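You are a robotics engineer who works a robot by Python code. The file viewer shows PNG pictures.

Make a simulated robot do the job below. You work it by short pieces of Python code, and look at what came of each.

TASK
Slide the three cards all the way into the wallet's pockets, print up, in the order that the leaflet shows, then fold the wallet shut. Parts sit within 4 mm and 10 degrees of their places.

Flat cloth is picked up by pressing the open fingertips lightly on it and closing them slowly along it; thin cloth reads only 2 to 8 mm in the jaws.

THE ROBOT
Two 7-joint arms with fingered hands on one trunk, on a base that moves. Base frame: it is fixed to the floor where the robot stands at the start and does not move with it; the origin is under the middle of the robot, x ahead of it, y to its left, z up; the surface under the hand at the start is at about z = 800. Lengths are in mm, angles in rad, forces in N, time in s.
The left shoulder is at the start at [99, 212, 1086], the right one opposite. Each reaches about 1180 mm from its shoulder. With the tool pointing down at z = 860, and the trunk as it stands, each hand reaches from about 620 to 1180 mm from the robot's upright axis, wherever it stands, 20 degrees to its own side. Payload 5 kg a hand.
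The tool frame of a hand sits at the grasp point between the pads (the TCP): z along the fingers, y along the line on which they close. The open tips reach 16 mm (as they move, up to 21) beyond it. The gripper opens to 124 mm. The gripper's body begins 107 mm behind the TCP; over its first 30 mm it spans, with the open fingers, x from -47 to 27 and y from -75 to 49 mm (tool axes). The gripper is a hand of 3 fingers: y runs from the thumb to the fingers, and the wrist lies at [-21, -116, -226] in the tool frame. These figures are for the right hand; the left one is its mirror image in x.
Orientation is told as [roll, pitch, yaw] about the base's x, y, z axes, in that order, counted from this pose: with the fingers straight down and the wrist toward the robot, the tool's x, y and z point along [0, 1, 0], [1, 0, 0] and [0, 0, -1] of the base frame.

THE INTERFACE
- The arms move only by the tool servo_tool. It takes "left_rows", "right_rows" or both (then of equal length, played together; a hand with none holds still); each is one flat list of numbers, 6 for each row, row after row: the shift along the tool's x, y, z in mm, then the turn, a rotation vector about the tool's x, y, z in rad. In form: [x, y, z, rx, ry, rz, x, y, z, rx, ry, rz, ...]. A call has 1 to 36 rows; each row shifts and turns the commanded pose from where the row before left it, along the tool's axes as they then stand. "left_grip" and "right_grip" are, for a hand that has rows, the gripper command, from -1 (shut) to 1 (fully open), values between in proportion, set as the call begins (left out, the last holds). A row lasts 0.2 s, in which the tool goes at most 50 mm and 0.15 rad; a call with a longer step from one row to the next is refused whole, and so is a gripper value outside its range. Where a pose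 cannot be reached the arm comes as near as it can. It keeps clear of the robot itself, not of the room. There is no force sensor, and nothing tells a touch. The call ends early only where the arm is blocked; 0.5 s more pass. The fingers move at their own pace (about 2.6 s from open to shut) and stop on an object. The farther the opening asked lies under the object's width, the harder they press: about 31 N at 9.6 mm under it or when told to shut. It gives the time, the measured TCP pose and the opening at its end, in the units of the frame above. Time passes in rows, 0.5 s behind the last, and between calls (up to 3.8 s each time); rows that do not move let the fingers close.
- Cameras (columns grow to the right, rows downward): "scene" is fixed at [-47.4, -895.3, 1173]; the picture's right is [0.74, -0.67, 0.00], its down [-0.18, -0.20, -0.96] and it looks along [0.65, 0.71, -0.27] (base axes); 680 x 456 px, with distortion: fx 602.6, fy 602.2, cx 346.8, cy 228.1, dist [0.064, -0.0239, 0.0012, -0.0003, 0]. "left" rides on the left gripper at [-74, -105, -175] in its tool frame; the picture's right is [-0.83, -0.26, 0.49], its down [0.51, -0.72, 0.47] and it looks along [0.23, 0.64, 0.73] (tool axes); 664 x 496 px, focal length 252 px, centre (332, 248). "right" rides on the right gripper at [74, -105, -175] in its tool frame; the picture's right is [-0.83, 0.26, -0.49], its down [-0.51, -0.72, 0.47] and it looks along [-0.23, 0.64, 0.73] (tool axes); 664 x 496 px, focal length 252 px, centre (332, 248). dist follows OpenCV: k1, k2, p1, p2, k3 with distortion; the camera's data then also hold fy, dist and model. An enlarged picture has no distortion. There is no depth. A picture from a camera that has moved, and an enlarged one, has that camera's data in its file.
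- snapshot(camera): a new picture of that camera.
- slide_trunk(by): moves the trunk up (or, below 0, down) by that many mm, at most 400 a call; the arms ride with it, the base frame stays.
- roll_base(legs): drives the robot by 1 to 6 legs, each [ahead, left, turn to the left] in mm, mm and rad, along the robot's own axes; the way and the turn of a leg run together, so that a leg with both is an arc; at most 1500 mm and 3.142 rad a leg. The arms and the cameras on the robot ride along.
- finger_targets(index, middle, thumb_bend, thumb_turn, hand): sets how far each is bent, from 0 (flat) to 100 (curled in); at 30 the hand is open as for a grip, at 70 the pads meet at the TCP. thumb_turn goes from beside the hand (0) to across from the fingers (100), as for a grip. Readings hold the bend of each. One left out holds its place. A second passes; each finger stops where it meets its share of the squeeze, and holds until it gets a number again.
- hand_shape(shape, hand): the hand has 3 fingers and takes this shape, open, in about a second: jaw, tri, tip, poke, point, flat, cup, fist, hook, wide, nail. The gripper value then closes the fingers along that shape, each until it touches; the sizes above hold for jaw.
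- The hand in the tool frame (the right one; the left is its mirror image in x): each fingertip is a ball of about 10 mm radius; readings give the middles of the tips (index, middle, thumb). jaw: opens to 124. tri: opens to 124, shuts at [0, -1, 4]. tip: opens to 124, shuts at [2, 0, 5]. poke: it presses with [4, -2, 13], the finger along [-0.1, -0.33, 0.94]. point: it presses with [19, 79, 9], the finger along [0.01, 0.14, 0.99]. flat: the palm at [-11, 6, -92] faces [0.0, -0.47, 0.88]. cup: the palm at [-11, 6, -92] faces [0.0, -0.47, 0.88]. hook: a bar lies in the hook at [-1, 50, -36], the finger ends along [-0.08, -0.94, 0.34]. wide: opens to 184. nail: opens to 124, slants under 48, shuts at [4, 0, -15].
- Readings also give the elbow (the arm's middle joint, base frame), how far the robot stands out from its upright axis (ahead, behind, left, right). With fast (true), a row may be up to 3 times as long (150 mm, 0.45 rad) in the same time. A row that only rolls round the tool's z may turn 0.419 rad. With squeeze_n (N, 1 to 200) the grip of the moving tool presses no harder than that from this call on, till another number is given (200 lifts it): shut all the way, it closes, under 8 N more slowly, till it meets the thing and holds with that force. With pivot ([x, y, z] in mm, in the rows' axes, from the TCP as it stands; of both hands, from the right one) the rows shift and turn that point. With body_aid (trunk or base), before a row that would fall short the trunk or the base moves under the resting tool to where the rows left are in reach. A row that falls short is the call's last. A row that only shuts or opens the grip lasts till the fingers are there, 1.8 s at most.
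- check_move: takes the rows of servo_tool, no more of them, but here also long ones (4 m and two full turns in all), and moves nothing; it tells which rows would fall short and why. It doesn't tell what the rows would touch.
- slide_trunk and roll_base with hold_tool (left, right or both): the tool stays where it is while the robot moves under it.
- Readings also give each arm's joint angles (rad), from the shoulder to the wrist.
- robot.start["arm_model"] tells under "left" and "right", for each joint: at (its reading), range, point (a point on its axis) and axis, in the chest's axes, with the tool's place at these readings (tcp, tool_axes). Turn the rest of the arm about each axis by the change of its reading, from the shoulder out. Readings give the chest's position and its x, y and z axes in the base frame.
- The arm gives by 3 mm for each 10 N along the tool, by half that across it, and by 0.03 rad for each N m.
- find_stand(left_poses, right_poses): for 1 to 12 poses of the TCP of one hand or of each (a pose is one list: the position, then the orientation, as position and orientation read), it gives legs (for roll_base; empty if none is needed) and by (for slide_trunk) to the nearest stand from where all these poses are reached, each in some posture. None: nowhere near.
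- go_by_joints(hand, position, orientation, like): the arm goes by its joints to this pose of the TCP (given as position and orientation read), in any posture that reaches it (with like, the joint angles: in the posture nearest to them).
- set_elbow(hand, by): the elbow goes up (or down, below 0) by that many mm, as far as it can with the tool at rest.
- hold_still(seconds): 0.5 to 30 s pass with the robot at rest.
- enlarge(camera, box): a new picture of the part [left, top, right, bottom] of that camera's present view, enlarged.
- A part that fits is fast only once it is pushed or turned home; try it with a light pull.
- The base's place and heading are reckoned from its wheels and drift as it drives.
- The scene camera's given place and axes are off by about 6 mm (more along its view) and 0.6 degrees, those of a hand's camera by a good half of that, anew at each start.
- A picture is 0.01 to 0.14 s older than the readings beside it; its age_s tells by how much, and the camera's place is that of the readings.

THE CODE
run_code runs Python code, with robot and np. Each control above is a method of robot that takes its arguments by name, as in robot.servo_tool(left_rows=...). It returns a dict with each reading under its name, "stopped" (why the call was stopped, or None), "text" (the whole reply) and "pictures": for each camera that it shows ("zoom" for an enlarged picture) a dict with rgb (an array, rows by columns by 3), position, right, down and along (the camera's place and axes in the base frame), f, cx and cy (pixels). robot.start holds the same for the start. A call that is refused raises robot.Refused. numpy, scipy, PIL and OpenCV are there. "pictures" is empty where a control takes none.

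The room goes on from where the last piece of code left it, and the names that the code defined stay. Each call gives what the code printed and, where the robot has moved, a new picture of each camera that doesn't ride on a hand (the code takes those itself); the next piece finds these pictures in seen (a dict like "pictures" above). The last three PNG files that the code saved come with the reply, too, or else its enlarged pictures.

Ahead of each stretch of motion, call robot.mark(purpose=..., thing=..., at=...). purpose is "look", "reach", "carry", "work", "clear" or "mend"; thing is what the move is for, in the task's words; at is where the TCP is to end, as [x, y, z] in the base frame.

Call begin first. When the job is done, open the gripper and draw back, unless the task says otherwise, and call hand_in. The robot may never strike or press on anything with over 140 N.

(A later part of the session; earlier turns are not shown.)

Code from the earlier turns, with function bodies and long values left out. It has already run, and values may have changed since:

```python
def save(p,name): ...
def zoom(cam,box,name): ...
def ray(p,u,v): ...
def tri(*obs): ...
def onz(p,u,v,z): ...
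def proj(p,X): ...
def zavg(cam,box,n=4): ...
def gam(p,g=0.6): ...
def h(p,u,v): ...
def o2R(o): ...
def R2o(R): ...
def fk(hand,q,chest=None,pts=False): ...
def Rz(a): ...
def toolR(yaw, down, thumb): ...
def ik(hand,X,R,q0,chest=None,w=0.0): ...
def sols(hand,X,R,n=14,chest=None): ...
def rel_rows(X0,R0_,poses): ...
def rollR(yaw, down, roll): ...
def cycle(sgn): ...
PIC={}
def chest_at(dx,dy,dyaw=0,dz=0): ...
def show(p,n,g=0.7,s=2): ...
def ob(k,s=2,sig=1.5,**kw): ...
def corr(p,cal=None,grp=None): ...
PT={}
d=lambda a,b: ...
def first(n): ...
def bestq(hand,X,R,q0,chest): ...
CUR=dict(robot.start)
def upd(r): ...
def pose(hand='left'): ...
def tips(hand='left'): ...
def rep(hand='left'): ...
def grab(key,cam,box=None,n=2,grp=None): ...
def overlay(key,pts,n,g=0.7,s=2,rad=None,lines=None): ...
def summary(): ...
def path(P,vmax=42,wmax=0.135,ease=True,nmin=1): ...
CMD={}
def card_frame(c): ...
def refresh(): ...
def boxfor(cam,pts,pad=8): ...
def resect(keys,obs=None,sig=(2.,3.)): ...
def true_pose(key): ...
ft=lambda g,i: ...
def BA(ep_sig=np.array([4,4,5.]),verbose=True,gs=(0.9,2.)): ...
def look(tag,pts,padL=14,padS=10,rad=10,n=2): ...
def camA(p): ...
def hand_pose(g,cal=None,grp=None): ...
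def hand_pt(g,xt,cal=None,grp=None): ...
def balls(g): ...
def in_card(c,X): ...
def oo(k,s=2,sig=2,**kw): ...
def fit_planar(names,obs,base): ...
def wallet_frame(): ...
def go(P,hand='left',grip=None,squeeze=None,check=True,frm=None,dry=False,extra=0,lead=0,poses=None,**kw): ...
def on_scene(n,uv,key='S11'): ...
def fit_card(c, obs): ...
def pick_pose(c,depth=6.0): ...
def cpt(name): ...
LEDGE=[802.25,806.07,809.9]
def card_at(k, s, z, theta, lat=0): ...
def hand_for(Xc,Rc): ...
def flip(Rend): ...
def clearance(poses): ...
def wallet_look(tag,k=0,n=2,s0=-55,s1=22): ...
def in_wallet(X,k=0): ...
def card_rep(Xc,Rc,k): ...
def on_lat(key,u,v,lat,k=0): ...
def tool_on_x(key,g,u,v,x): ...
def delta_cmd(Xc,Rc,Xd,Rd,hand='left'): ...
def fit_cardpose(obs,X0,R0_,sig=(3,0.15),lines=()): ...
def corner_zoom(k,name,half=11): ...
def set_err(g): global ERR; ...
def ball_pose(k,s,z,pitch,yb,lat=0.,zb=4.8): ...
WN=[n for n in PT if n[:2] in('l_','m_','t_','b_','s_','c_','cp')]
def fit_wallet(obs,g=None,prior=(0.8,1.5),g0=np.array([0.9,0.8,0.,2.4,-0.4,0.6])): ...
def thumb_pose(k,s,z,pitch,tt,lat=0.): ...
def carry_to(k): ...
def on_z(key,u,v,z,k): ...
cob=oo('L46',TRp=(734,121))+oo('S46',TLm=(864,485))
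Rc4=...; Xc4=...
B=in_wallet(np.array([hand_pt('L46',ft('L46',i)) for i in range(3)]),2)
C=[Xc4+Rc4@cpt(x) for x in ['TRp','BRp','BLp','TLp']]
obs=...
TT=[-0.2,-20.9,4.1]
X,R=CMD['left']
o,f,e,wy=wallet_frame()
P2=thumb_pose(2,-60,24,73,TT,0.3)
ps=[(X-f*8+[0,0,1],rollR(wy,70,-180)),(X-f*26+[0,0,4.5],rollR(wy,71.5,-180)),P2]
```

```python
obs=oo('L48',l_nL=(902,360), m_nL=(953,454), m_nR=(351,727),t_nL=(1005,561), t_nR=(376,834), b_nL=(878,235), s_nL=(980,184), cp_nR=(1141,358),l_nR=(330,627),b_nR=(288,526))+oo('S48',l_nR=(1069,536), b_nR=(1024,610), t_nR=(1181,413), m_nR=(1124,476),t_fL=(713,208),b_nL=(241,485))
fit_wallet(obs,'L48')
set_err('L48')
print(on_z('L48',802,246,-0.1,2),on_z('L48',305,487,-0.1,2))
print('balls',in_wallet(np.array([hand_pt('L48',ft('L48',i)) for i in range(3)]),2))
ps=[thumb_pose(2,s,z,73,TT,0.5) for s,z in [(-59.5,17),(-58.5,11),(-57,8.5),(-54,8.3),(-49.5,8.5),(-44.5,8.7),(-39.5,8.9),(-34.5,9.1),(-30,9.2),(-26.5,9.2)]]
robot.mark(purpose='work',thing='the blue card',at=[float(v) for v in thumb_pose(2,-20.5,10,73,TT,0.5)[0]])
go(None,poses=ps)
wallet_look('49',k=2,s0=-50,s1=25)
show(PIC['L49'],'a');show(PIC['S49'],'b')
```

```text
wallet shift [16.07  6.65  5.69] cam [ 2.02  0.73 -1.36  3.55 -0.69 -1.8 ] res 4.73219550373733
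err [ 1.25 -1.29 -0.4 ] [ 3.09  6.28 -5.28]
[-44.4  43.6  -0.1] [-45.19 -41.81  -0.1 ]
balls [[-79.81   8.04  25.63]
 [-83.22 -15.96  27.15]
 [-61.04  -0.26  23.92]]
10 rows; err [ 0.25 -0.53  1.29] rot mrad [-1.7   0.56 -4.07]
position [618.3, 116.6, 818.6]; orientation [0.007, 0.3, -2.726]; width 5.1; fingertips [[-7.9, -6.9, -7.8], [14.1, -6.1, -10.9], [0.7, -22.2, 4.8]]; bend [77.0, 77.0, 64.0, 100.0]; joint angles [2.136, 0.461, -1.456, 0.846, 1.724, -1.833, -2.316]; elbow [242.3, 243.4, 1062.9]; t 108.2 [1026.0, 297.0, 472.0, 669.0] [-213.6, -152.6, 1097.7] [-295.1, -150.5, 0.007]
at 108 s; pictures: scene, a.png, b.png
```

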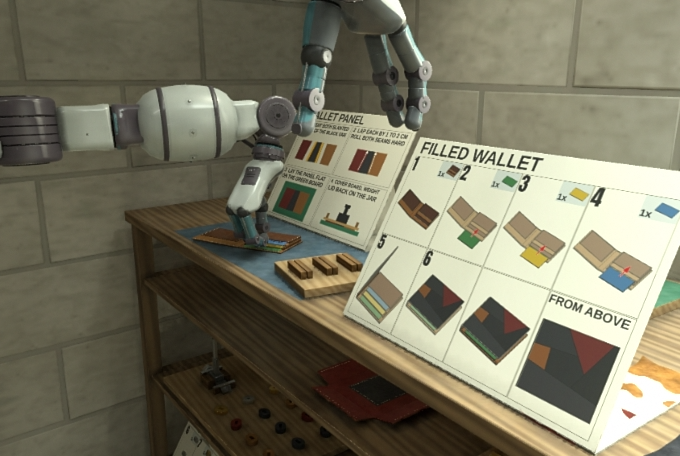

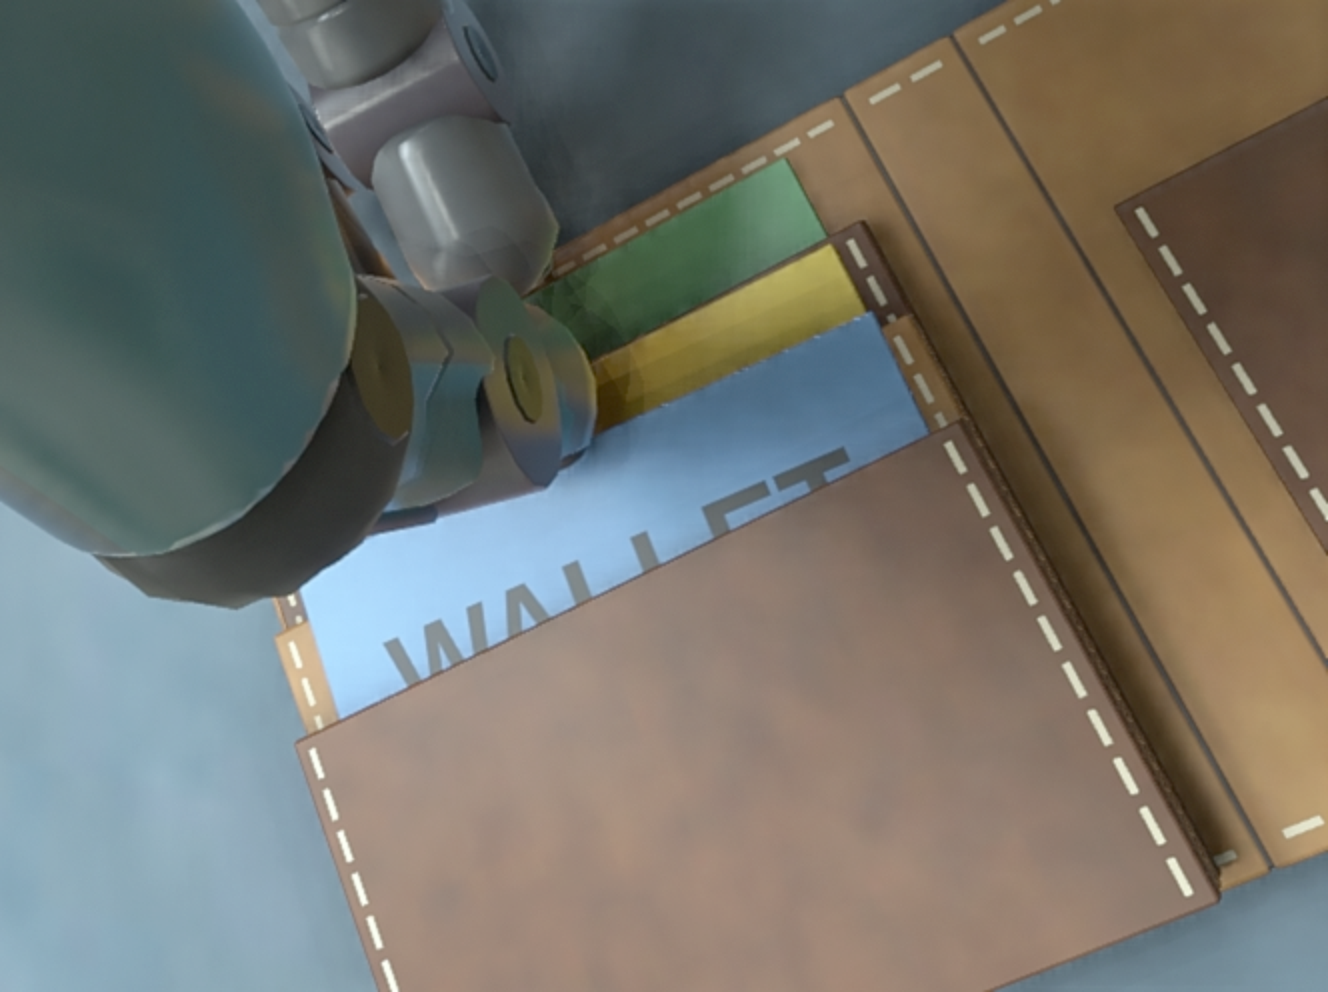

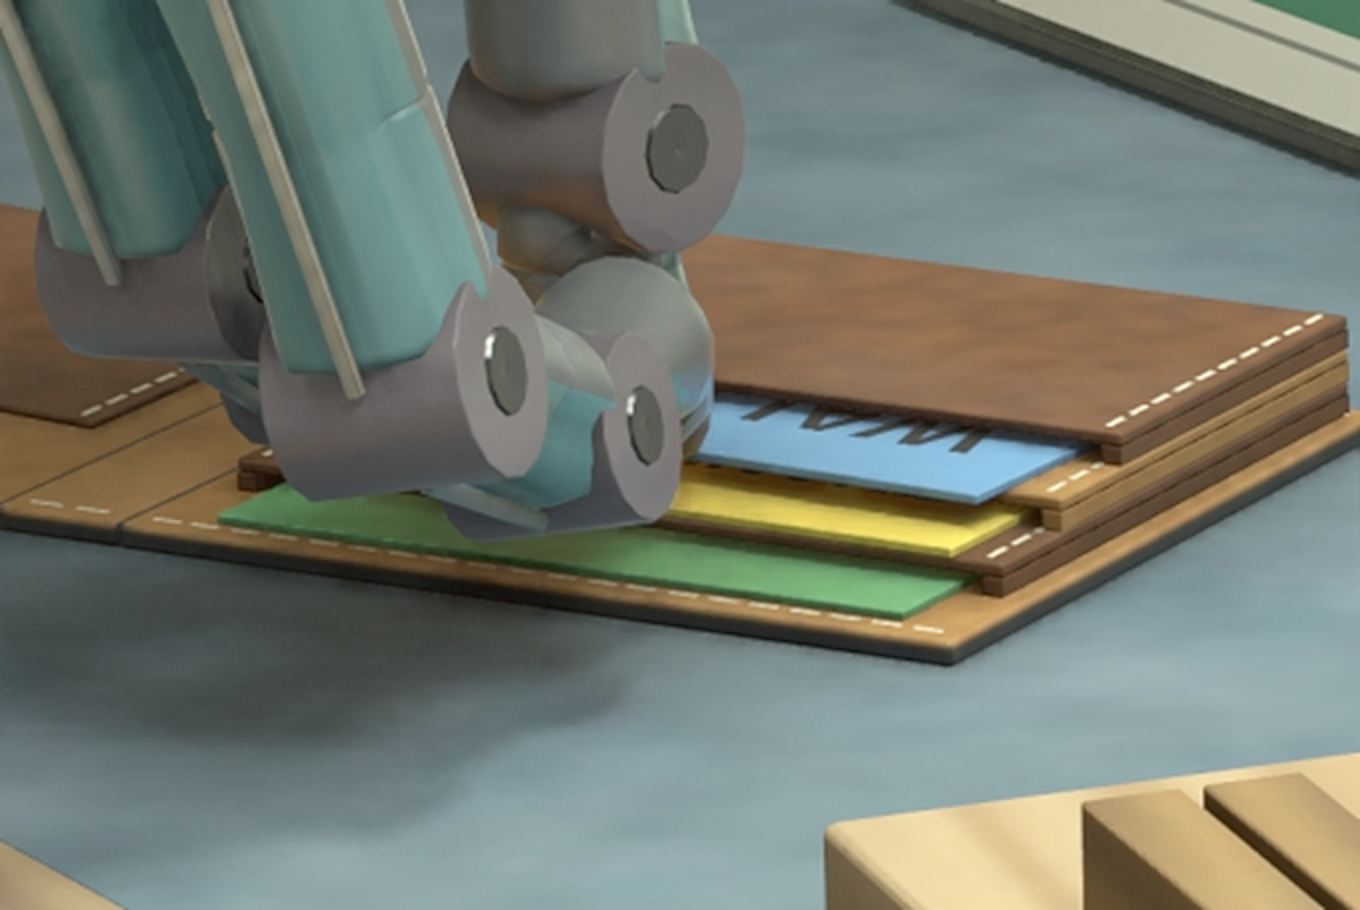

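```python
obs=oo('L49',l_nL=(863,221), m_nL=(911,314), m_nR=(275,636),t_nL=(963,419), t_nR=(295,743), b_nL=(841,95), s_nL=(949,35), cp_nR=(1114,208),t_fL=(1221,899))+oo('S49',l_nR=(1001,571), b_nR=(952,649), t_nR=(1119,441), m_nR=(1059,507),b_nL=(120,530),l_nL=(238,465),t_fR=(1346,316))
fit_wallet(obs,'L49')
set_err('L49')
print(on_z('L49',872,312,1.25,2),on_z('L49',600,432,1.25,2),on_z('S49',977,497,1.25,2))
print('yellow',on_z('L49',832,244,1.25,1),on_z('S49',953,550,1.25,1),'green',on_z('L49',785,159,1.25,0),on_z('S49',902,613,1.25,0))
print('balls',in_wallet(np.array([hand_pt('L49',ft('L49',i)) for i in range(3)]),2))
th=hand_pt('L49',ft('L49',2));o,f,e,wy=wallet_frame()
grab('Sz49','scene',boxfor('scene',[th+d for d in ([0,0,-16],f*22-[0,0,10],e*5,-e*30,[0,0,3])],2),4,grp='S')
show(PIC['Sz49'],'a')
```

```text
wallet shift [15.26  6.05  5.99] cam [-0.    0.68 -0.78  3.54  0.56  0.28] res 2.8981553866656213
err [ 1.02 -1.38  0.33] [ 2.87  1.51 -1.89]
[-15.09  44.23   1.25] [-17.14   6.3    1.25] [-17.76 -40.3    1.25]
yellow [-11.89  43.24   1.25] [-11.87 -41.33   1.25] green [-11.89  42.47   1.25] [-10.25 -41.52   1.25]
balls [[-42.66   8.56  17.21]
 [-44.38 -13.43  19.98]
 [-24.33  -0.08   9.73]]
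at 108 s; pictures: a.png
```

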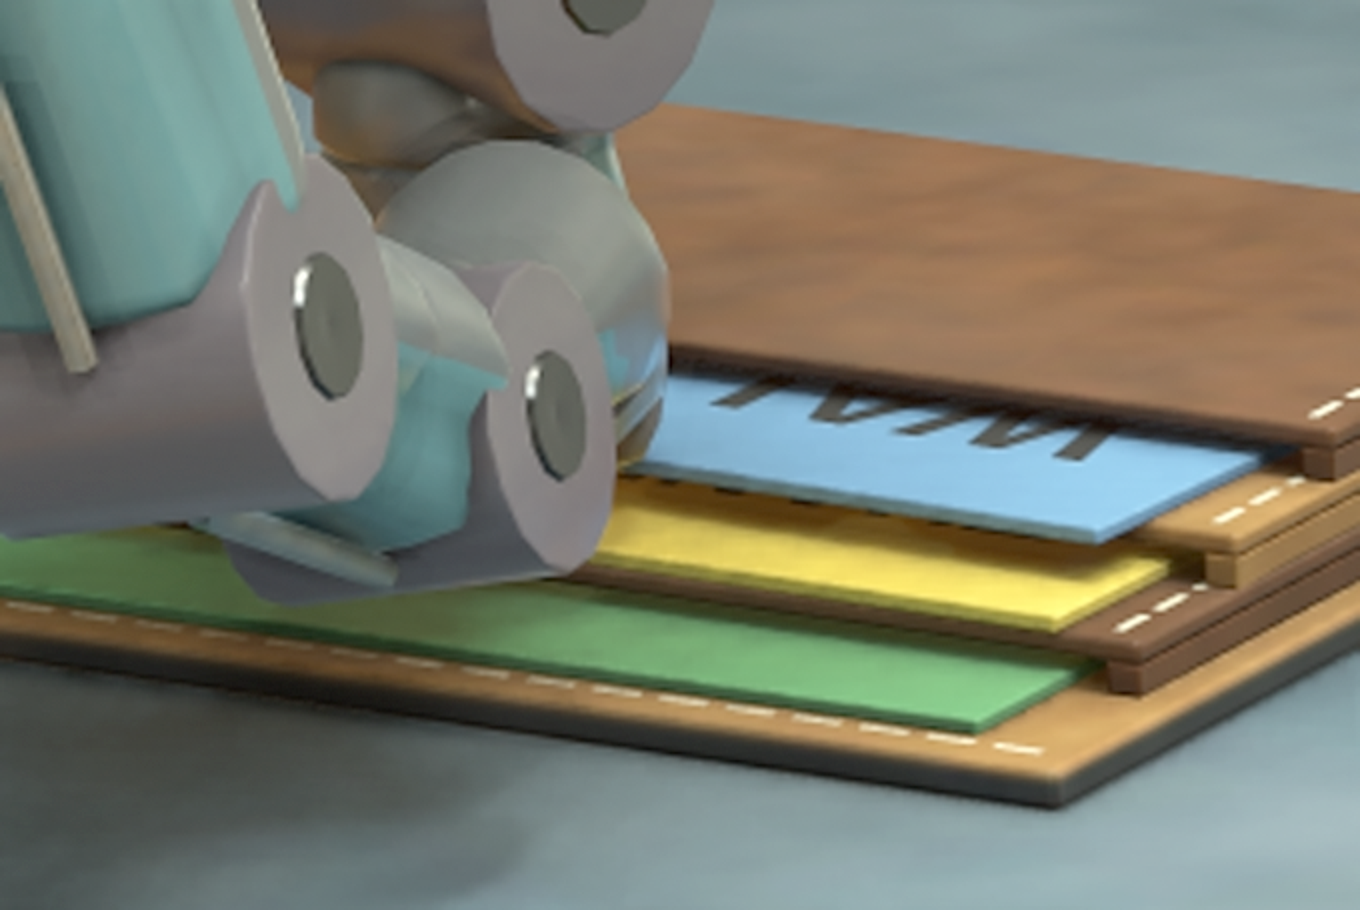

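```python
X,R=CMD['left']
ps=[(X+f*d+[0,0,dz],R) for d,dz in [(2.0,0.2),(4.0,0.3),(5.5,0.3)]]
robot.mark(purpose='work',thing='the blue card',at=[float(v) for v in ps[-1][0]])
go(None,poses=ps)
wallet_look('50',k=2,s0=-50,s1=25)
show(PIC['L50'],'a');show(PIC['S50'],'b')
```

```text
3 rows; err [-0.07 -1.56  1.19] rot mrad [-1.7   0.56 -4.07]
position [623.0, 117.8, 818.8]; orientation [0.007, 0.3, -2.726]; width 5.0; fingertips [[-7.9, -6.9, -7.8], [14.1, -6.1, -10.9], [0.7, -22.2, 4.8]]; bend [77.0, 77.0, 64.0, 100.0]; joint angles [2.138, 0.447, -1.456, 0.815, 1.719, -1.834, -2.334]; elbow [245.5, 237.3, 1057.4]; t 109.2 [1030.0, 297.0, 466.0, 669.0] [-213.7, -152.6, 1097.7] [-295.2, -150.5, 0.007]
at 109 s; pictures: scene, a.png, b.png
```

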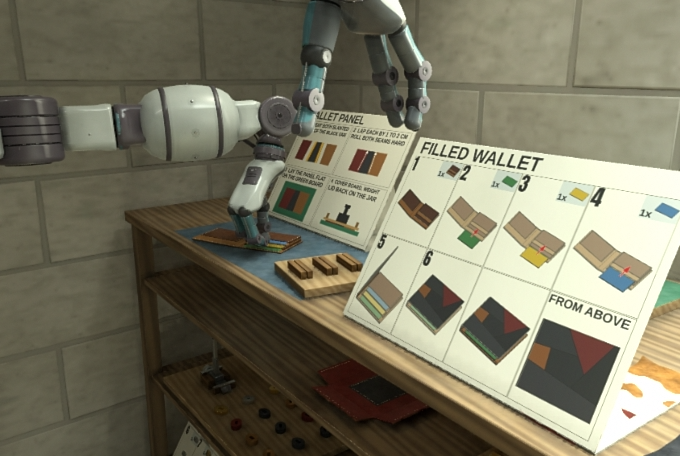

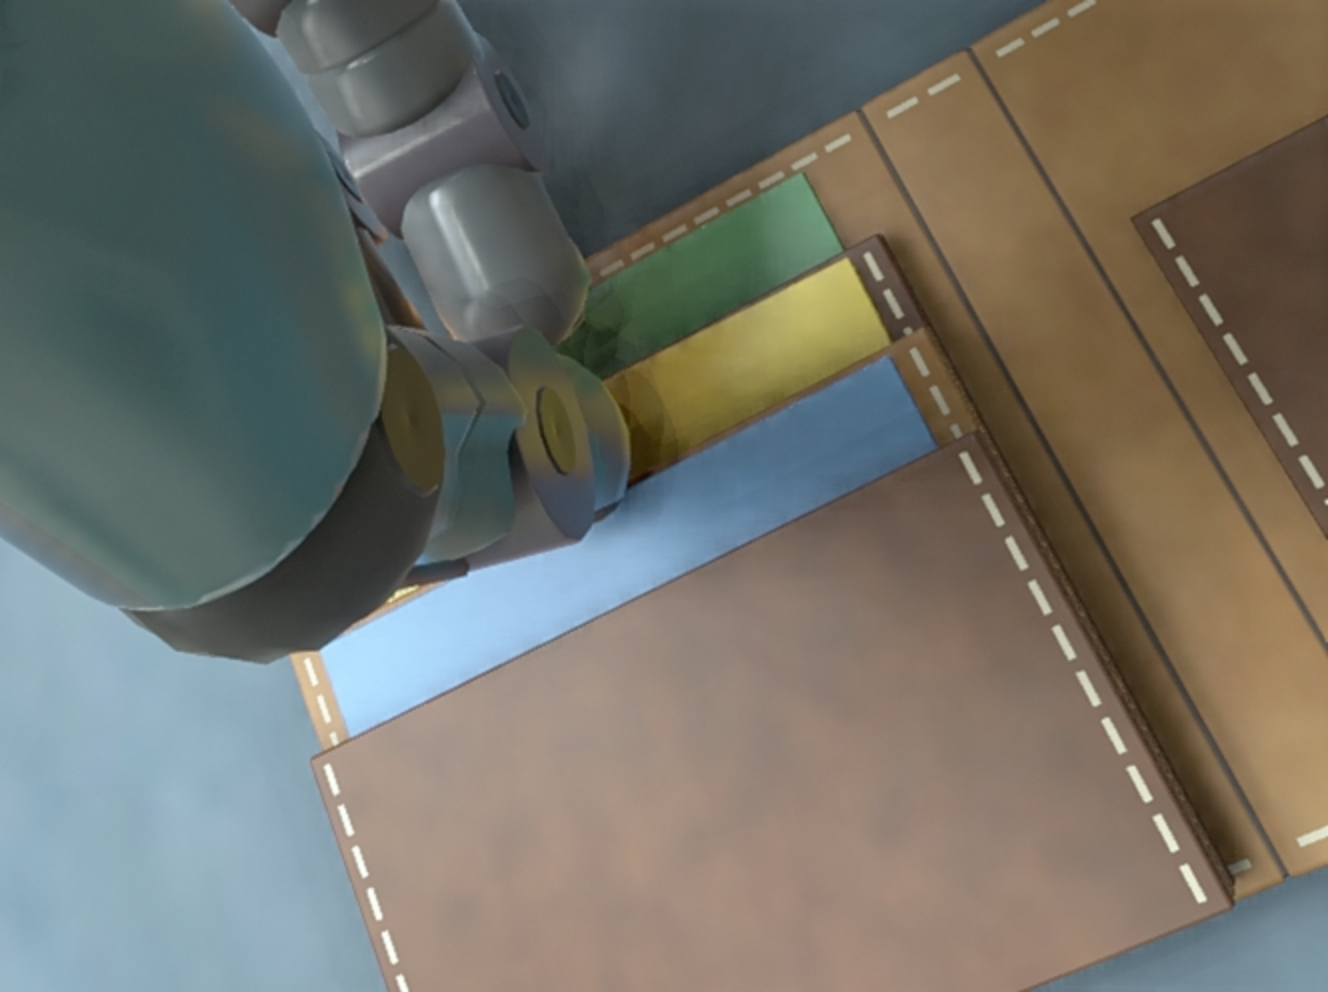

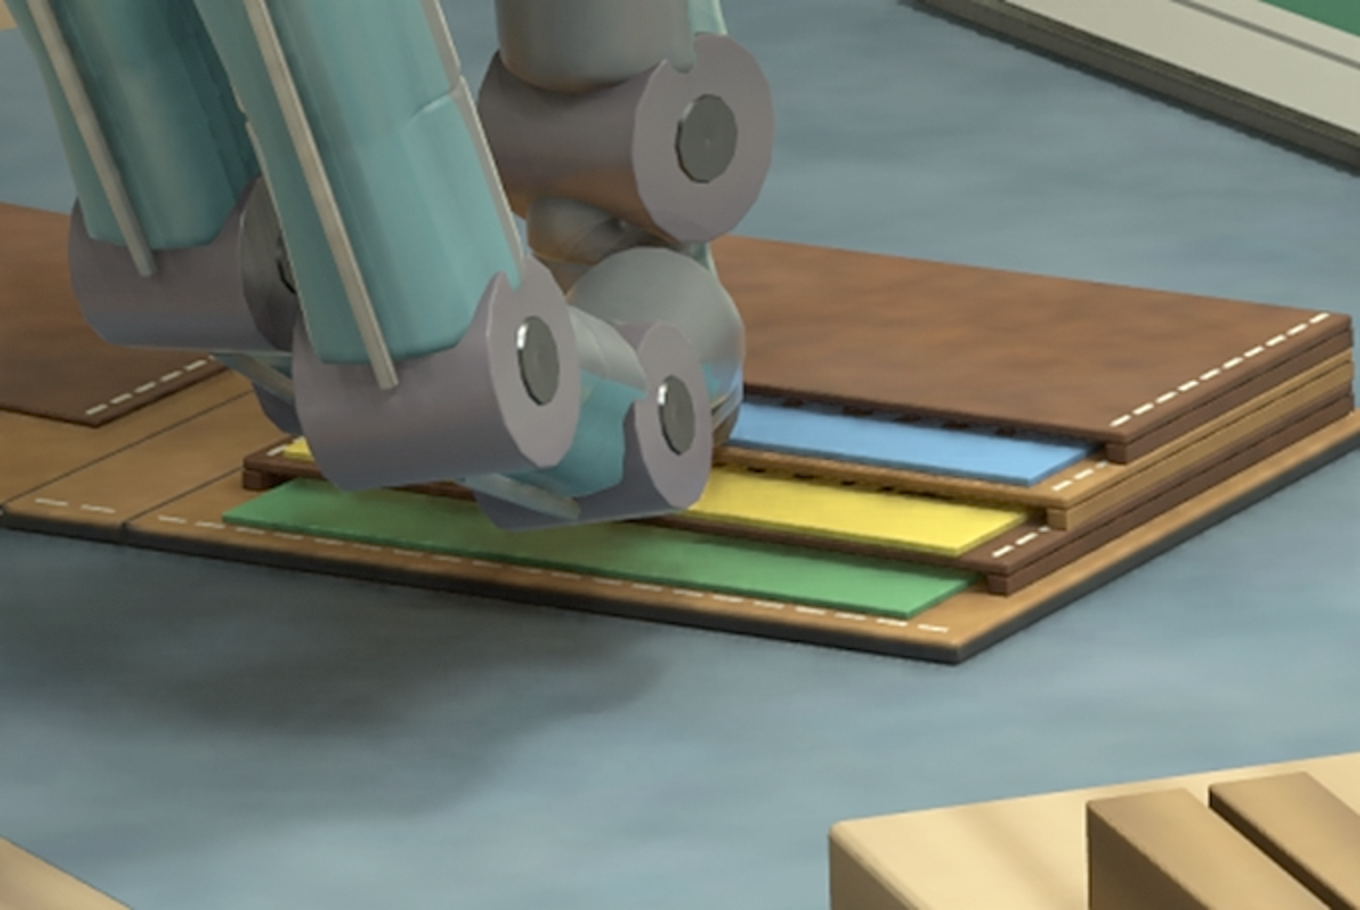

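```python
obs=oo('L50',l_nL=(881,234), m_nL=(927,327), t_nL=(979,429), t_nR=(311,760), b_nL=(859,109), s_nL=(967,48), cp_nR=(1131,217),t_fL=(1233,906))+oo('S50',l_nR=(1006,570), b_nR=(957,648), t_nR=(1124,440), m_nR=(1064,506),b_nL=(125,528),l_nL=(243,463),t_fR=(1351,315))
fit_wallet(obs,'L50')
set_err('L50')
print('blue',on_z('L50',889,357,1.25,2),on_z('L50',320,651,1.25,2),on_z('S50',1032,479,1.25,2))
print('yellow',on_z('L50',850,257,1.25,1),on_z('S50',958,548,1.25,1),'green',on_z('L50',803,172,1.25,0),on_z('S50',907,612,1.25,0))
o,f,e,wy=wallet_frame();print(o,wy)
for n in WN: print(n,in_wallet(PT[n],0)[0].round(1),PT[n][2].round(1))
pts=[o+f*s+e*l+[0,0,z] for s in(-25,90) for l in(40,190) for z in (-8,25)]
grab('Lc','left',boxfor('left',pts,4),2,grp='L50');grab('Sc','scene',boxfor('scene',pts,3),4,grp='S');grab('Lfull','left',grp='L50')
overlay('Lc',[PT[n] for n in WN],'a');overlay('Sc',[PT[n] for n in WN],'b');show(PIC['Lfull'],'c')
```

```text
wallet shift [15.39  5.99  5.98] cam [-0.77 -0.52 -0.82  2.27  1.   -0.14] res 3.065647100585238
err [ 0.76 -1.74  0.14] [ 1.15  2.14 -2.31]
blue [-11.68  42.39   1.25] [-11.53 -43.28   1.25] [-10.19 -42.15   1.25]
yellow [-11.88  43.35   1.25] [-11.79 -41.31   1.25] green [-12.06  42.59   1.25] [-10.5  -41.68   1.25]
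[638.8  123.68 806.07] 23.911897045791072
b_fR [ 79.5 -50.6   0. ] 802.3
b_nL [-16.   53.1   0. ] 802.3
b_nR [-15.9 -50.8  -0.1] 802.2
c_f [ 80.  170.2  23.5] 825.8
c_n [-15.9 170.2  23.7] 825.9
cp_nL [ 12.1 167.   24.1] 826.4
cp_nR [12.  75.   2.9] 805.1
l_nL [ 0.  47.8  3.8] 806.1
l_nR [ -0.  -47.8   3.8] 806.1
m_nL [12.8 47.7  7.7] 809.9
m_nR [ 12.9 -47.8   7.6] 809.8
s_fL [79.4 69.1  0. ] 802.3
s_nL [-15.9  69.   -0. ] 802.2
t_fL [77.7 47.9 11.6] 813.9
t_fR [ 77.7 -47.7  11.7] 813.9
t_nL [25.8 47.4 11.7] 814.0
t_nR [ 25.8 -47.8  11.6] 813.9
at 109 s; pictures: a.png, b.png, c.png
```

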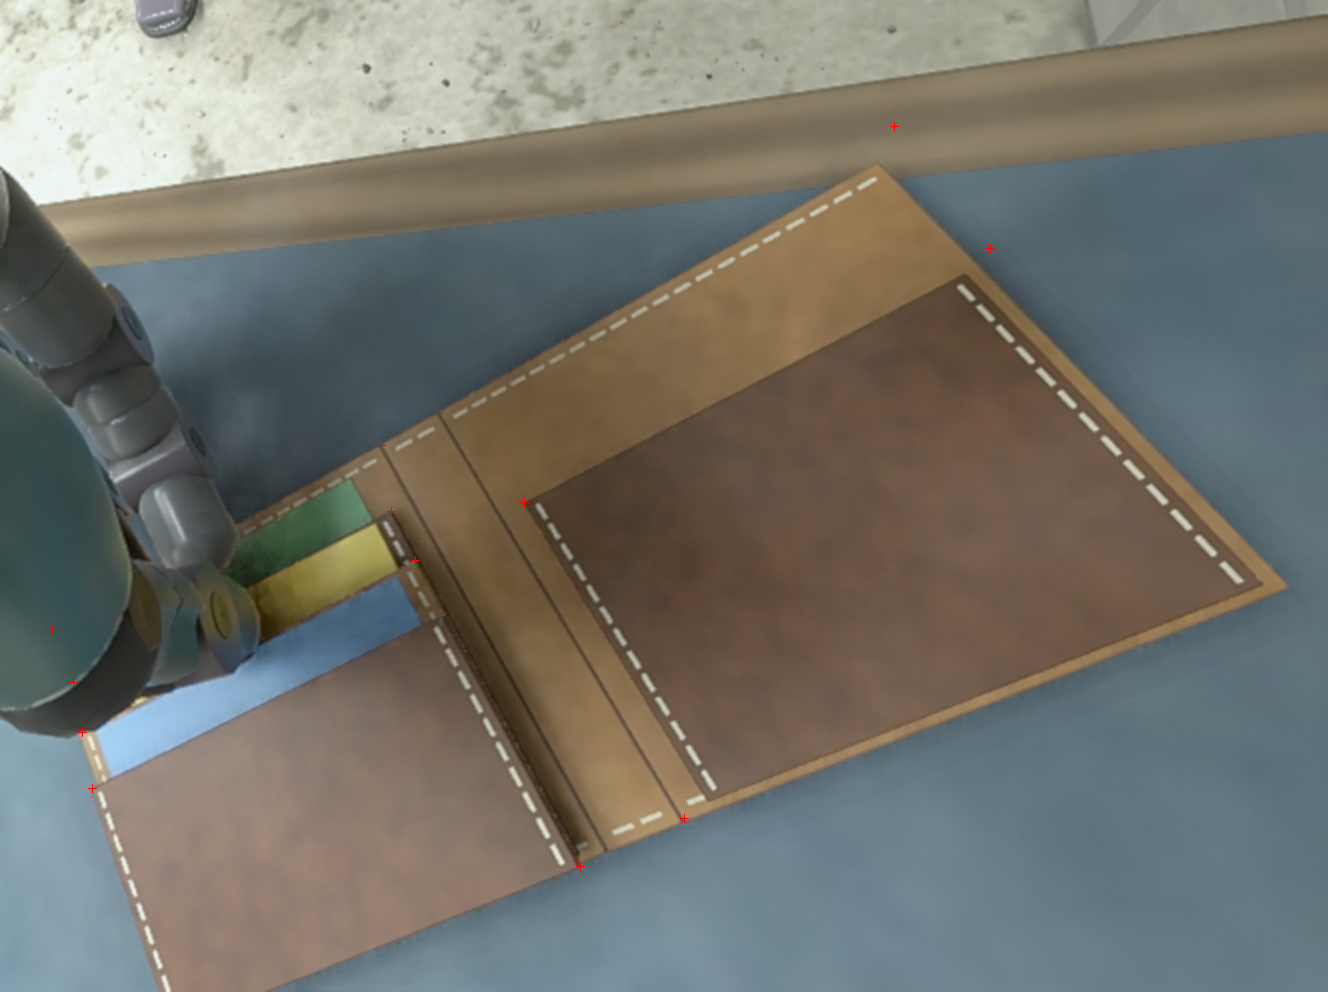

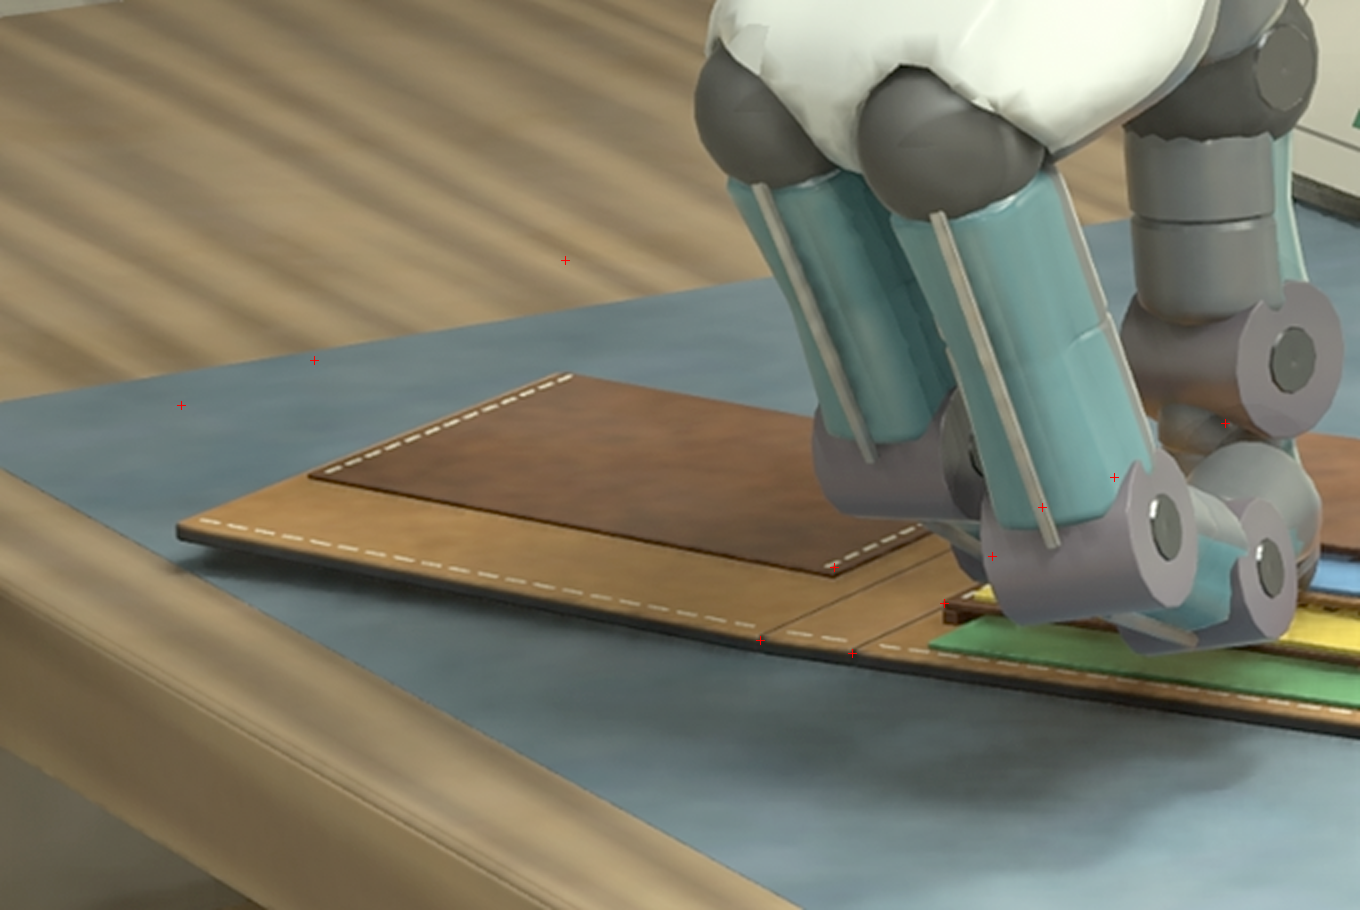

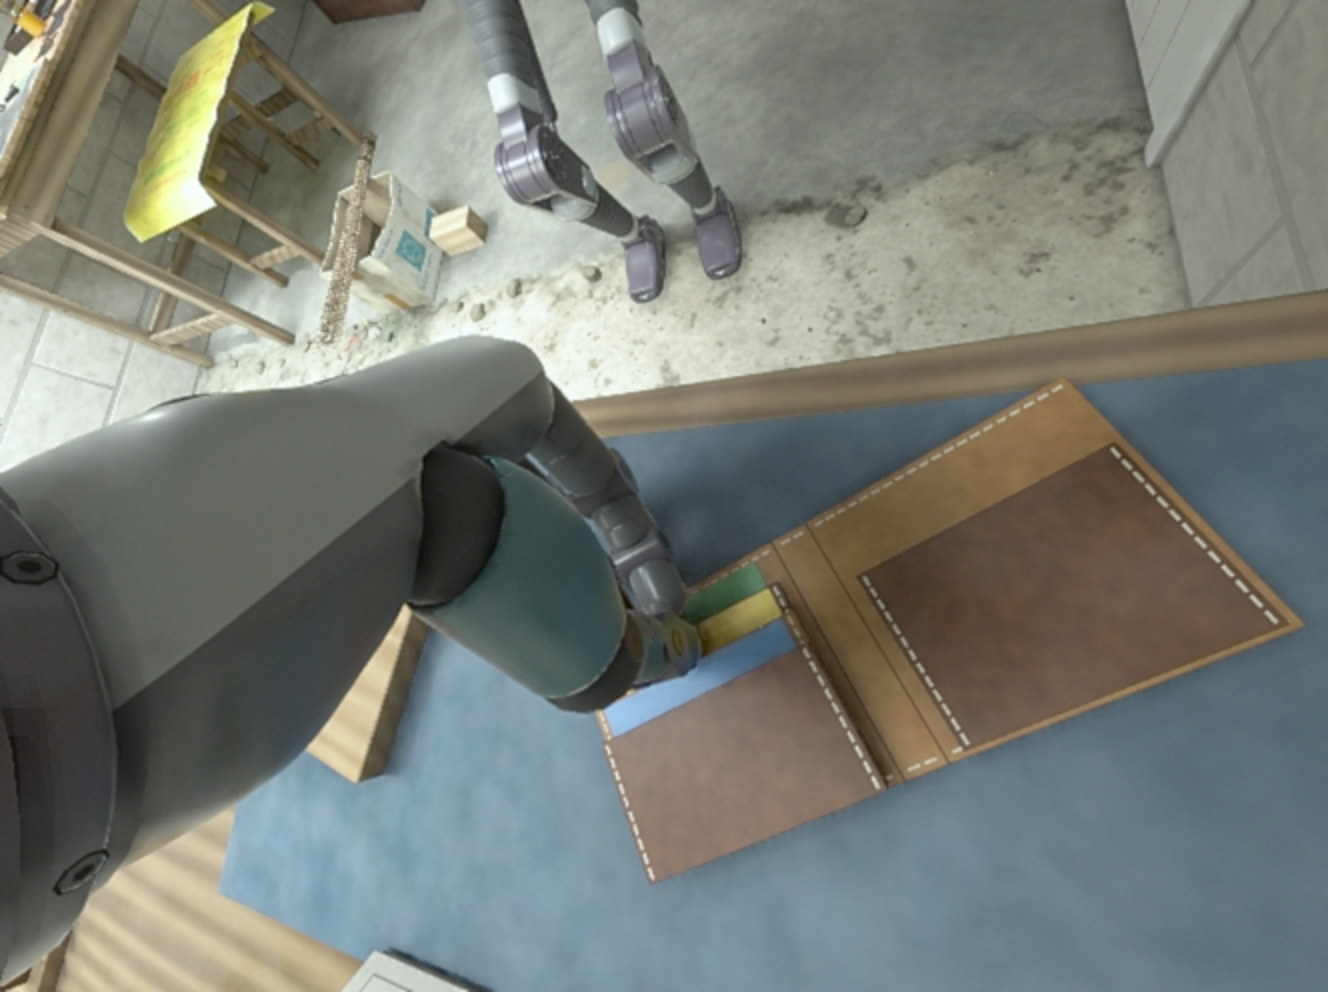

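```python
def tri2(obs):
    A=np.zeros((3,3));b=np.zeros(3)
    for k,u,v in obs:
        c,d=ray(corr(PIC[k]),u/2,v/2);d=d/np.linalg.norm(d);M=np.eye(3)-np.outer(d,d);A+=M;b+=M@c
    return np.linalg.solve(A,b)
cn=tri2([('Lc',879,163),('Sc',177,525)]);cf=tri2([('Lc',1288,586),('Sc',557,372)])
print(in_wallet(np.array([cn,cf]),0),cn,cf)
for k,p in PIC.items():
    if p['cam']=='scene':
        try:
            uv=proj(corr(p),PT['c_n']);uv2=proj(corr(p),PT['s_nL']+e*40)
            h,w=p['rgb'].shape[:2]
            print(k,p['state'].get('time') or p['state'].get('t'),uv.round(),uv2.round(),(w,h))
        except Exception as ex: print(k,ex)
```

```text
[[-15.67 172.75   4.84]
 [ 79.61 172.57   5.16]] [554.45 275.25 807.09] [641.62 313.71 807.41]
S0w 'state'
S0c 'state'
S0 'state'
S1h None [488. 764.] [575. 814.] (680, 455)
S1t None [598. 927.] [ 744. 1011.] (680, 455)
S2t None [-403.  154.] [-268.  232.] (680, 455)
S3 None [-692.   77.] [-534.  168.] (680, 455)
S4 None [-679.   77.] [-522.  168.] (680, 455)
S5 None [-683.   77.] [-526.  168.] (680, 455)
S5c None [-416.   47.] [-273.  130.] (680, 455)
S6 None [-679.   77.] [-521.  168.] (680, 455)
S6c None [-416.   47.] [-273.  130.] (680, 455)
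S7 None [-1220.   119.] [-986.  255.] (680, 455)
S8 None [-874.  113.] [-694.  217.] (680, 455)
S10 None [-874.  113.] [-694.  217.] (680, 455)
S11 None [-416.   47.] [-273.  130.] (680, 455)
S12 None [-1301.   167.] [-1055.   310.] (680, 455)
S13 None [-700.   80.] [-543.  171.] (680, 455)
S14 None [-646.  273.] [-502.  356.] (680, 455)
S15 None [-266.  109.] [-47. 235.] (680, 455)
S16 None [-298.   92.] [-66. 226.] (680, 455)
Sz None [-1235.  -373.] [-1038.  -259.] (680, 455)
S17 None [-237.   93.] [-18. 219.] (680, 455)
S18 None [-208.   47.] [  4. 170.] (680, 455)
S19 None [-281.   69.] [-62. 196.] (680, 455)
S20 None [-310.   76.] [-86. 206.] (680, 455)
S21 None [-232.   63.] [-25. 183.] (680, 455)
S22 None [-232.   63.] [-25. 183.] (680, 455)
S23 None [-325.   51.] [-100.  181.] (680, 455)
S24 None [-337.   54.] [-111.  185.] (680, 455)
S25 None [-337.   55.] [-111.  185.] (680, 455)
Sz2 None [-1499.  -394.] [-1354.  -310.] (680, 455)
S26 None [-399.   59.] [-253.  143.] (680, 455)
S27 None [-277.  122.] [-161.  189.] (680, 455)
S28 None [-331.  148.] [-109.  276.] (680, 455)
S29 None [-325.  143.] [-97. 275.] (680, 455)
S30 None [-325.  132.] [-97. 264.] (680, 455)
S31 None [-325.  139.] [-97. 271.] (680, 455)
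S32 None [-327.   88.] [-99. 220.] (680, 455)
S33 None [-256.   68.] [-41. 192.] (680, 455)
S34 None [-256.   57.] [-41. 181.] (680, 455)
S35 None [-343.   67.] [-113.  200.] (680, 455)
Sz35 None [-819.  -40.] [-440.  180.] (680, 455)
S36 None [-343.   66.] [-113.  199.] (680, 455)
S37 None [-344.   67.] [-114.  200.] (680, 455)
Sz37 None [-998.  -93.] [-619.  126.] (680, 455)
S38 None [-416.   70.] [-171.  212.] (680, 455)
S39 None [-578.   61.] [-412.  157.] (680, 455)
S40 None [-635.   38.] [-459.  139.] (680, 455)
S41 None [-625.   38.] [-449.  139.] (680, 455)
S42 None [-367.  177.] [-137.  310.] (680, 455)
S43 None [-367.  168.] [-137.  301.] (680, 455)
S44 None [-367.  164.] [-137.  297.] (680, 455)
S45 None [-367.  175.] [-137.  308.] (680, 455)
S46 None [-367.  124.] [-137.  256.] (680, 455)
S47 None [-367.  107.] [-137.  240.] (680, 455)
S48 None [-298.   94.] [-80. 220.] (680, 455)
S49 None [-387.  100.] [-154.  234.] (680, 455)
Sz49 None [-882.   23.] [-502.  242.] (680, 455)
S50 None [-384.   99.] [-152.  233.] (680, 455)
Sc None [ 91. 203.] [266. 304.] (680, 455)
at 109 s; pictures: none, as the robot has not moved
```

```python
print([k for k in CUR.keys()])
seen_=set()
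for k,p in PIC.items():
    st=p.get('state')
    if not st: continue
    t=tuple(map(tuple,st['left_fingertips']))
    if t in seen_: continue
    seen_.add(t);print(k,st.get('time_s',st.get('time')),st.get('left_width'),st.get('left_bend'),t)
print([(j['range']) for j in robot.start['arm_model']['left']['joints']] if 'joints' in robot.start['arm_model']['left'] else robot.start['arm_model']['left'])
from scipy.ndimage import map_coordinates
def cover_angle(key):
    p=corr(PIC[key]);g=p['rgb'].astype(float).mean(2);h,w=g.shape;best=[]
    o,f,e,wy=wallet_frame()
    for a in np.arange(0,14,0.1):
        for dv in np.arange(-6,6.1,0.5):
            r=np.linspace(8,60,60);t=np.radians(a)
            P=np.array([o+f*12+e*(69+x*np.cos(t)-0.6*np.sin(t)) for x in r]);P[:,2]=LEDGE[0]+r*np.sin(t)+0.6
            uv=np.array([proj(p,q) for q in P[[0,-1]]]);U=np.linspace(uv[0],uv[1],60)+[0,dv];m=(U[:,0]>1)
            if m.sum()<12: continue
            best.append((map_coordinates(g,[U[m,1],U[m,0]],order=1).mean(),a,dv,m.sum()))
    return min(best)
for k in ['S28','S29','S30','S33','S36','S38','S42','S44','S50','Sc']:
    st=PIC[k]['state'];print(k,[v for n,v in st.items() if 'time' in n],np.round(cover_angle(k),2))
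```

```text
['stopped', 'text', 'time_s', 'left_position', 'left_orientation', 'left_width', 'left_shape', 'left_bend', 'left_fingertips', 'left_joint angles', 'left_elbow', 'right_position', 'right_orientation', 'right_width', 'right_shape', 'right_bend', 'right_fingertips', 'right_joint angles', 'right_elbow', 'trunk travel left (down, up)', 'robot x, y, heading', 'stands out', 'chest position', 'chest axes', 'pictures', 'arm_model', "right joints allow a turn about the tool's z of", "left joints allow a turn about the tool's z of"]
L0 0.0 123.7 [30.0, 30.0, 30.0, 97.0] ((-8.7, 71.2, 3.9), (15.7, 71.7, 5.2), (-0.1, -71.6, 1.7))
L1 4.3 116.0 [31.0, 92.0, 30.0, 97.0] ((-0.7, 71.3, 3.2), (12.9, -3.6, -54.0), (-0.1, -71.6, 1.7))
L2c 13.7 103.6 [36.0, 93.0, 37.0, 98.0] ((0.0, 60.6, 4.9), (13.5, -4.7, -56.2), (-0.2, -61.8, 3.7))
L5 17.5 65.4 [48.0, 96.0, 49.0, 100.0] ((-0.4, 42.0, 4.6), (11.1, -5.0, -63.2), (-0.6, -41.1, 3.7))
L6 18.8 100.2 [37.0, 93.0, 37.0, 99.0] ((0.2, 59.1, 4.8), (12.7, -4.5, -57.1), (0.6, -60.8, 4.0))
L7 19.8 92.0 [41.0, 93.0, 40.0, 99.0] ((0.1, 53.7, 5.1), (13.5, -3.9, -58.4), (-0.3, -55.3, 4.3))
L8 20.7 84.5 [43.0, 94.0, 41.0, 99.0] ((0.3, 50.3, 4.9), (13.5, -4.5, -59.7), (0.2, -54.2, 4.1))
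L9 21.6 80.7 [44.0, 96.0, 43.0, 99.0] ((0.3, 48.5, 5.2), (13.4, -4.1, -61.9), (-0.9, -51.8, 3.7))
L10 25.8 81.1 [44.0, 94.0, 42.0, 99.0] ((0.3, 48.5, 5.2), (12.9, -3.5, -59.2), (0.2, -52.5, 4.5))
L11 31.4 116.3 [32.0, 32.0, 33.0, 97.0] ((-8.9, 67.9, 5.2), (16.1, 68.3, 5.1), (0.0, -73.1, 2.2))
L12 33.8 24.2 [64.0, 63.0, 61.0, 100.0] ((-8.6, 19.0, 4.9), (15.7, 19.6, 5.0), (0.5, -22.1, 3.2))
L13 36.3 0.6 [70.0, 70.0, 69.0, 100.0] ((-9.8, 7.8, 5.2), (16.8, 8.6, 4.9), (-0.1, -9.4, 3.0))
L14 38.0 1.3 [70.0, 70.0, 69.0, 100.0] ((-8.7, 8.2, 3.9), (16.1, 7.4, 3.8), (-0.1, -9.4, 3.0))
L15 43.0 0.0 [70.0, 70.0, 71.0, 100.0] ((-8.5, 7.1, 5.3), (16.1, 7.4, 3.8), (-0.1, -9.4, 3.0))
Sz 58.5 7.8 [79.0, 82.0, 62.0, 100.0] ((-7.5, -11.8, -12.8), (13.2, -15.0, -25.1), (-0.1, -23.4, 3.6))
L17 45.9 20.4 [64.0, 64.0, 63.0, 100.0] ((-8.0, 19.2, 5.4), (15.3, 18.9, 5.4), (-0.2, -21.4, 2.7))
L18 47.4 20.4 [64.0, 64.0, 63.0, 100.0] ((-8.0, 19.2, 5.4), (16.5, 20.5, 4.9), (-0.2, -21.4, 2.7))
L19 49.2 20.2 [64.0, 64.0, 63.0, 100.0] ((-8.0, 19.2, 5.4), (16.0, 19.0, 4.9), (-0.2, -21.4, 2.7))
L20 50.7 21.0 [63.0, 64.0, 63.0, 100.0] ((-8.9, 20.7, 5.2), (15.1, 19.1, 5.1), (-0.2, -21.4, 2.7))
L21 53.6 12.8 [73.0, 72.0, 63.0, 100.0] ((-10.2, 4.9, -0.7), (15.4, 6.7, -1.2), (-0.2, -21.4, 2.7))
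L22 54.9 5.8 [77.0, 77.0, 63.0, 100.0] ((-8.0, -8.5, -9.5), (13.9, -8.7, -11.8), (0.1, -22.0, 4.0))
L23 56.6 7.2 [78.0, 80.0, 62.0, 100.0] ((-7.8, -11.3, -12.2), (13.1, -12.6, -18.6), (-0.1, -23.4, 3.6))
L24 57.9 7.7 [78.0, 82.0, 62.0, 100.0] ((-7.5, -11.8, -12.8), (13.0, -14.8, -23.9), (-0.1, -23.4, 3.6))
L26 64.3 15.5 [65.0, 65.0, 64.0, 100.0] ((-8.3, 16.6, 5.9), (14.8, 16.9, 5.4), (0.3, -19.0, 2.7))
L27 66.9 0.0 [70.0, 71.0, 69.0, 100.0] ((-8.4, 5.8, 5.0), (16.6, 7.0, 4.1), (-0.2, -11.5, 2.8))
L28 72.2 0.0 [71.0, 70.0, 69.0, 100.0] ((-8.4, 5.8, 5.0), (16.1, 7.9, 5.1), (-0.5, -11.3, 3.8))
L31 75.9 20.7 [64.0, 63.0, 63.0, 100.0] ((-7.4, 19.0, 5.6), (16.3, 19.9, 4.6), (0.1, -21.4, 2.4))
L33 79.8 6.3 [75.0, 75.0, 63.0, 100.0] ((-8.8, -4.6, -4.3), (15.6, -1.1, -7.2), (0.1, -21.4, 2.4))
L34 80.8 4.9 [77.0, 77.0, 63.0, 100.0] ((-8.5, -7.4, -7.7), (14.0, -6.5, -10.8), (0.1, -21.4, 2.4))
L35 82.6 5.0 [77.0, 77.0, 63.0, 100.0] ((-8.3, -7.5, -9.0), (14.0, -6.5, -10.8), (0.1, -21.4, 2.4))
L39 89.5 16.3 [65.0, 65.0, 65.0, 100.0] ((-7.6, 17.2, 4.8), (16.0, 17.4, 5.6), (-0.2, -18.9, 3.2))
L41 91.7 0.2 [70.0, 70.0, 69.0, 100.0] ((-9.5, 6.5, 4.8), (16.7, 7.5, 4.6), (0.2, -11.0, 3.2))
L42 97.2 0.2 [70.0, 70.0, 70.0, 100.0] ((-9.5, 6.5, 4.8), (16.3, 7.5, 5.0), (0.2, -9.6, 3.3))
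L45 100.8 18.4 [64.0, 63.0, 64.0, 100.0] ((-9.4, 19.9, 5.2), (16.1, 20.0, 4.3), (-0.2, -20.9, 4.1))
L48 105.7 5.2 [74.0, 75.0, 64.0, 100.0] ((-8.5, -3.4, -2.9), (15.5, -0.6, -5.4), (-0.2, -20.9, 4.1))
L49 108.2 5.1 [77.0, 77.0, 64.0, 100.0] ((-7.9, -6.9, -7.8), (14.1, -6.1, -10.9), (0.7, -22.2, 4.8))
{'at': [1.7935, 0.77161, -0.49759, 2.06979, 1.01439, -2.0101, 0.77615], 'range': [[-1.15192, 2.96706], [-0.40143, 2.56563], [-2.56563, 2.56563], [0.03491, 2.51327], [-2.86234, 2.86234], [-2.00713, 2.00713], [-3.00197, 3.00197]], 'point': [[20.0, 127.9, 0.0], [20.0, 211.7, 0.0], [120.3, 311.8, 22.7], [359.1, 533.0, 109.2], [352.3, 459.6, 234.9], [286.2, 269.2, 457.5], [338.9, 269.2, 441.6]], 'axis': [[0.0, -1.0, 0.0], [-0.221, 0.0, 0.9753], [-0.699, -0.6973, -0.1584], [0.7031, -0.6298, -0.3301], [0.22, 0.634, -0.7414], [-0.2029, -0.7136, -0.6705], [-0.9571, 0.0, 0.2896]], 'slides': [False, False, False, False, False, False, False], 'tcp': [512.8, 247.8, 343.8], 'tool_axes': [[0.0, 1.0, 0.0], [0.8073, 0.0, 0.5901], [0.5901, 0.0, -0.8073]]}
S28 [72.2] [19.97  5.3  -0.5  25.  ]
S29 [73.0] [19.59  5.2  -1.   29.  ]
S30 [73.6] [19.78  5.2  -1.   29.  ]
S33 [79.8] [47.03  7.1   5.   46.  ]
S36 [83.4] [20.93  4.8  -0.5  25.  ]
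Traceback (most recent call last):
  File "code112", line 23, in <module>
    st=PIC[k]['state'];print(k,[v for n,v in st.items() if 'time' in n],np.round(cover_angle(k),2))
                                                                                 ~~~~~~~~~~~^^^
  File "code112", line 21, in cover_angle
    return min(best)
ValueError: min() iterable argument is empty
at 109 s; pictures: none, as the robot has not moved
```

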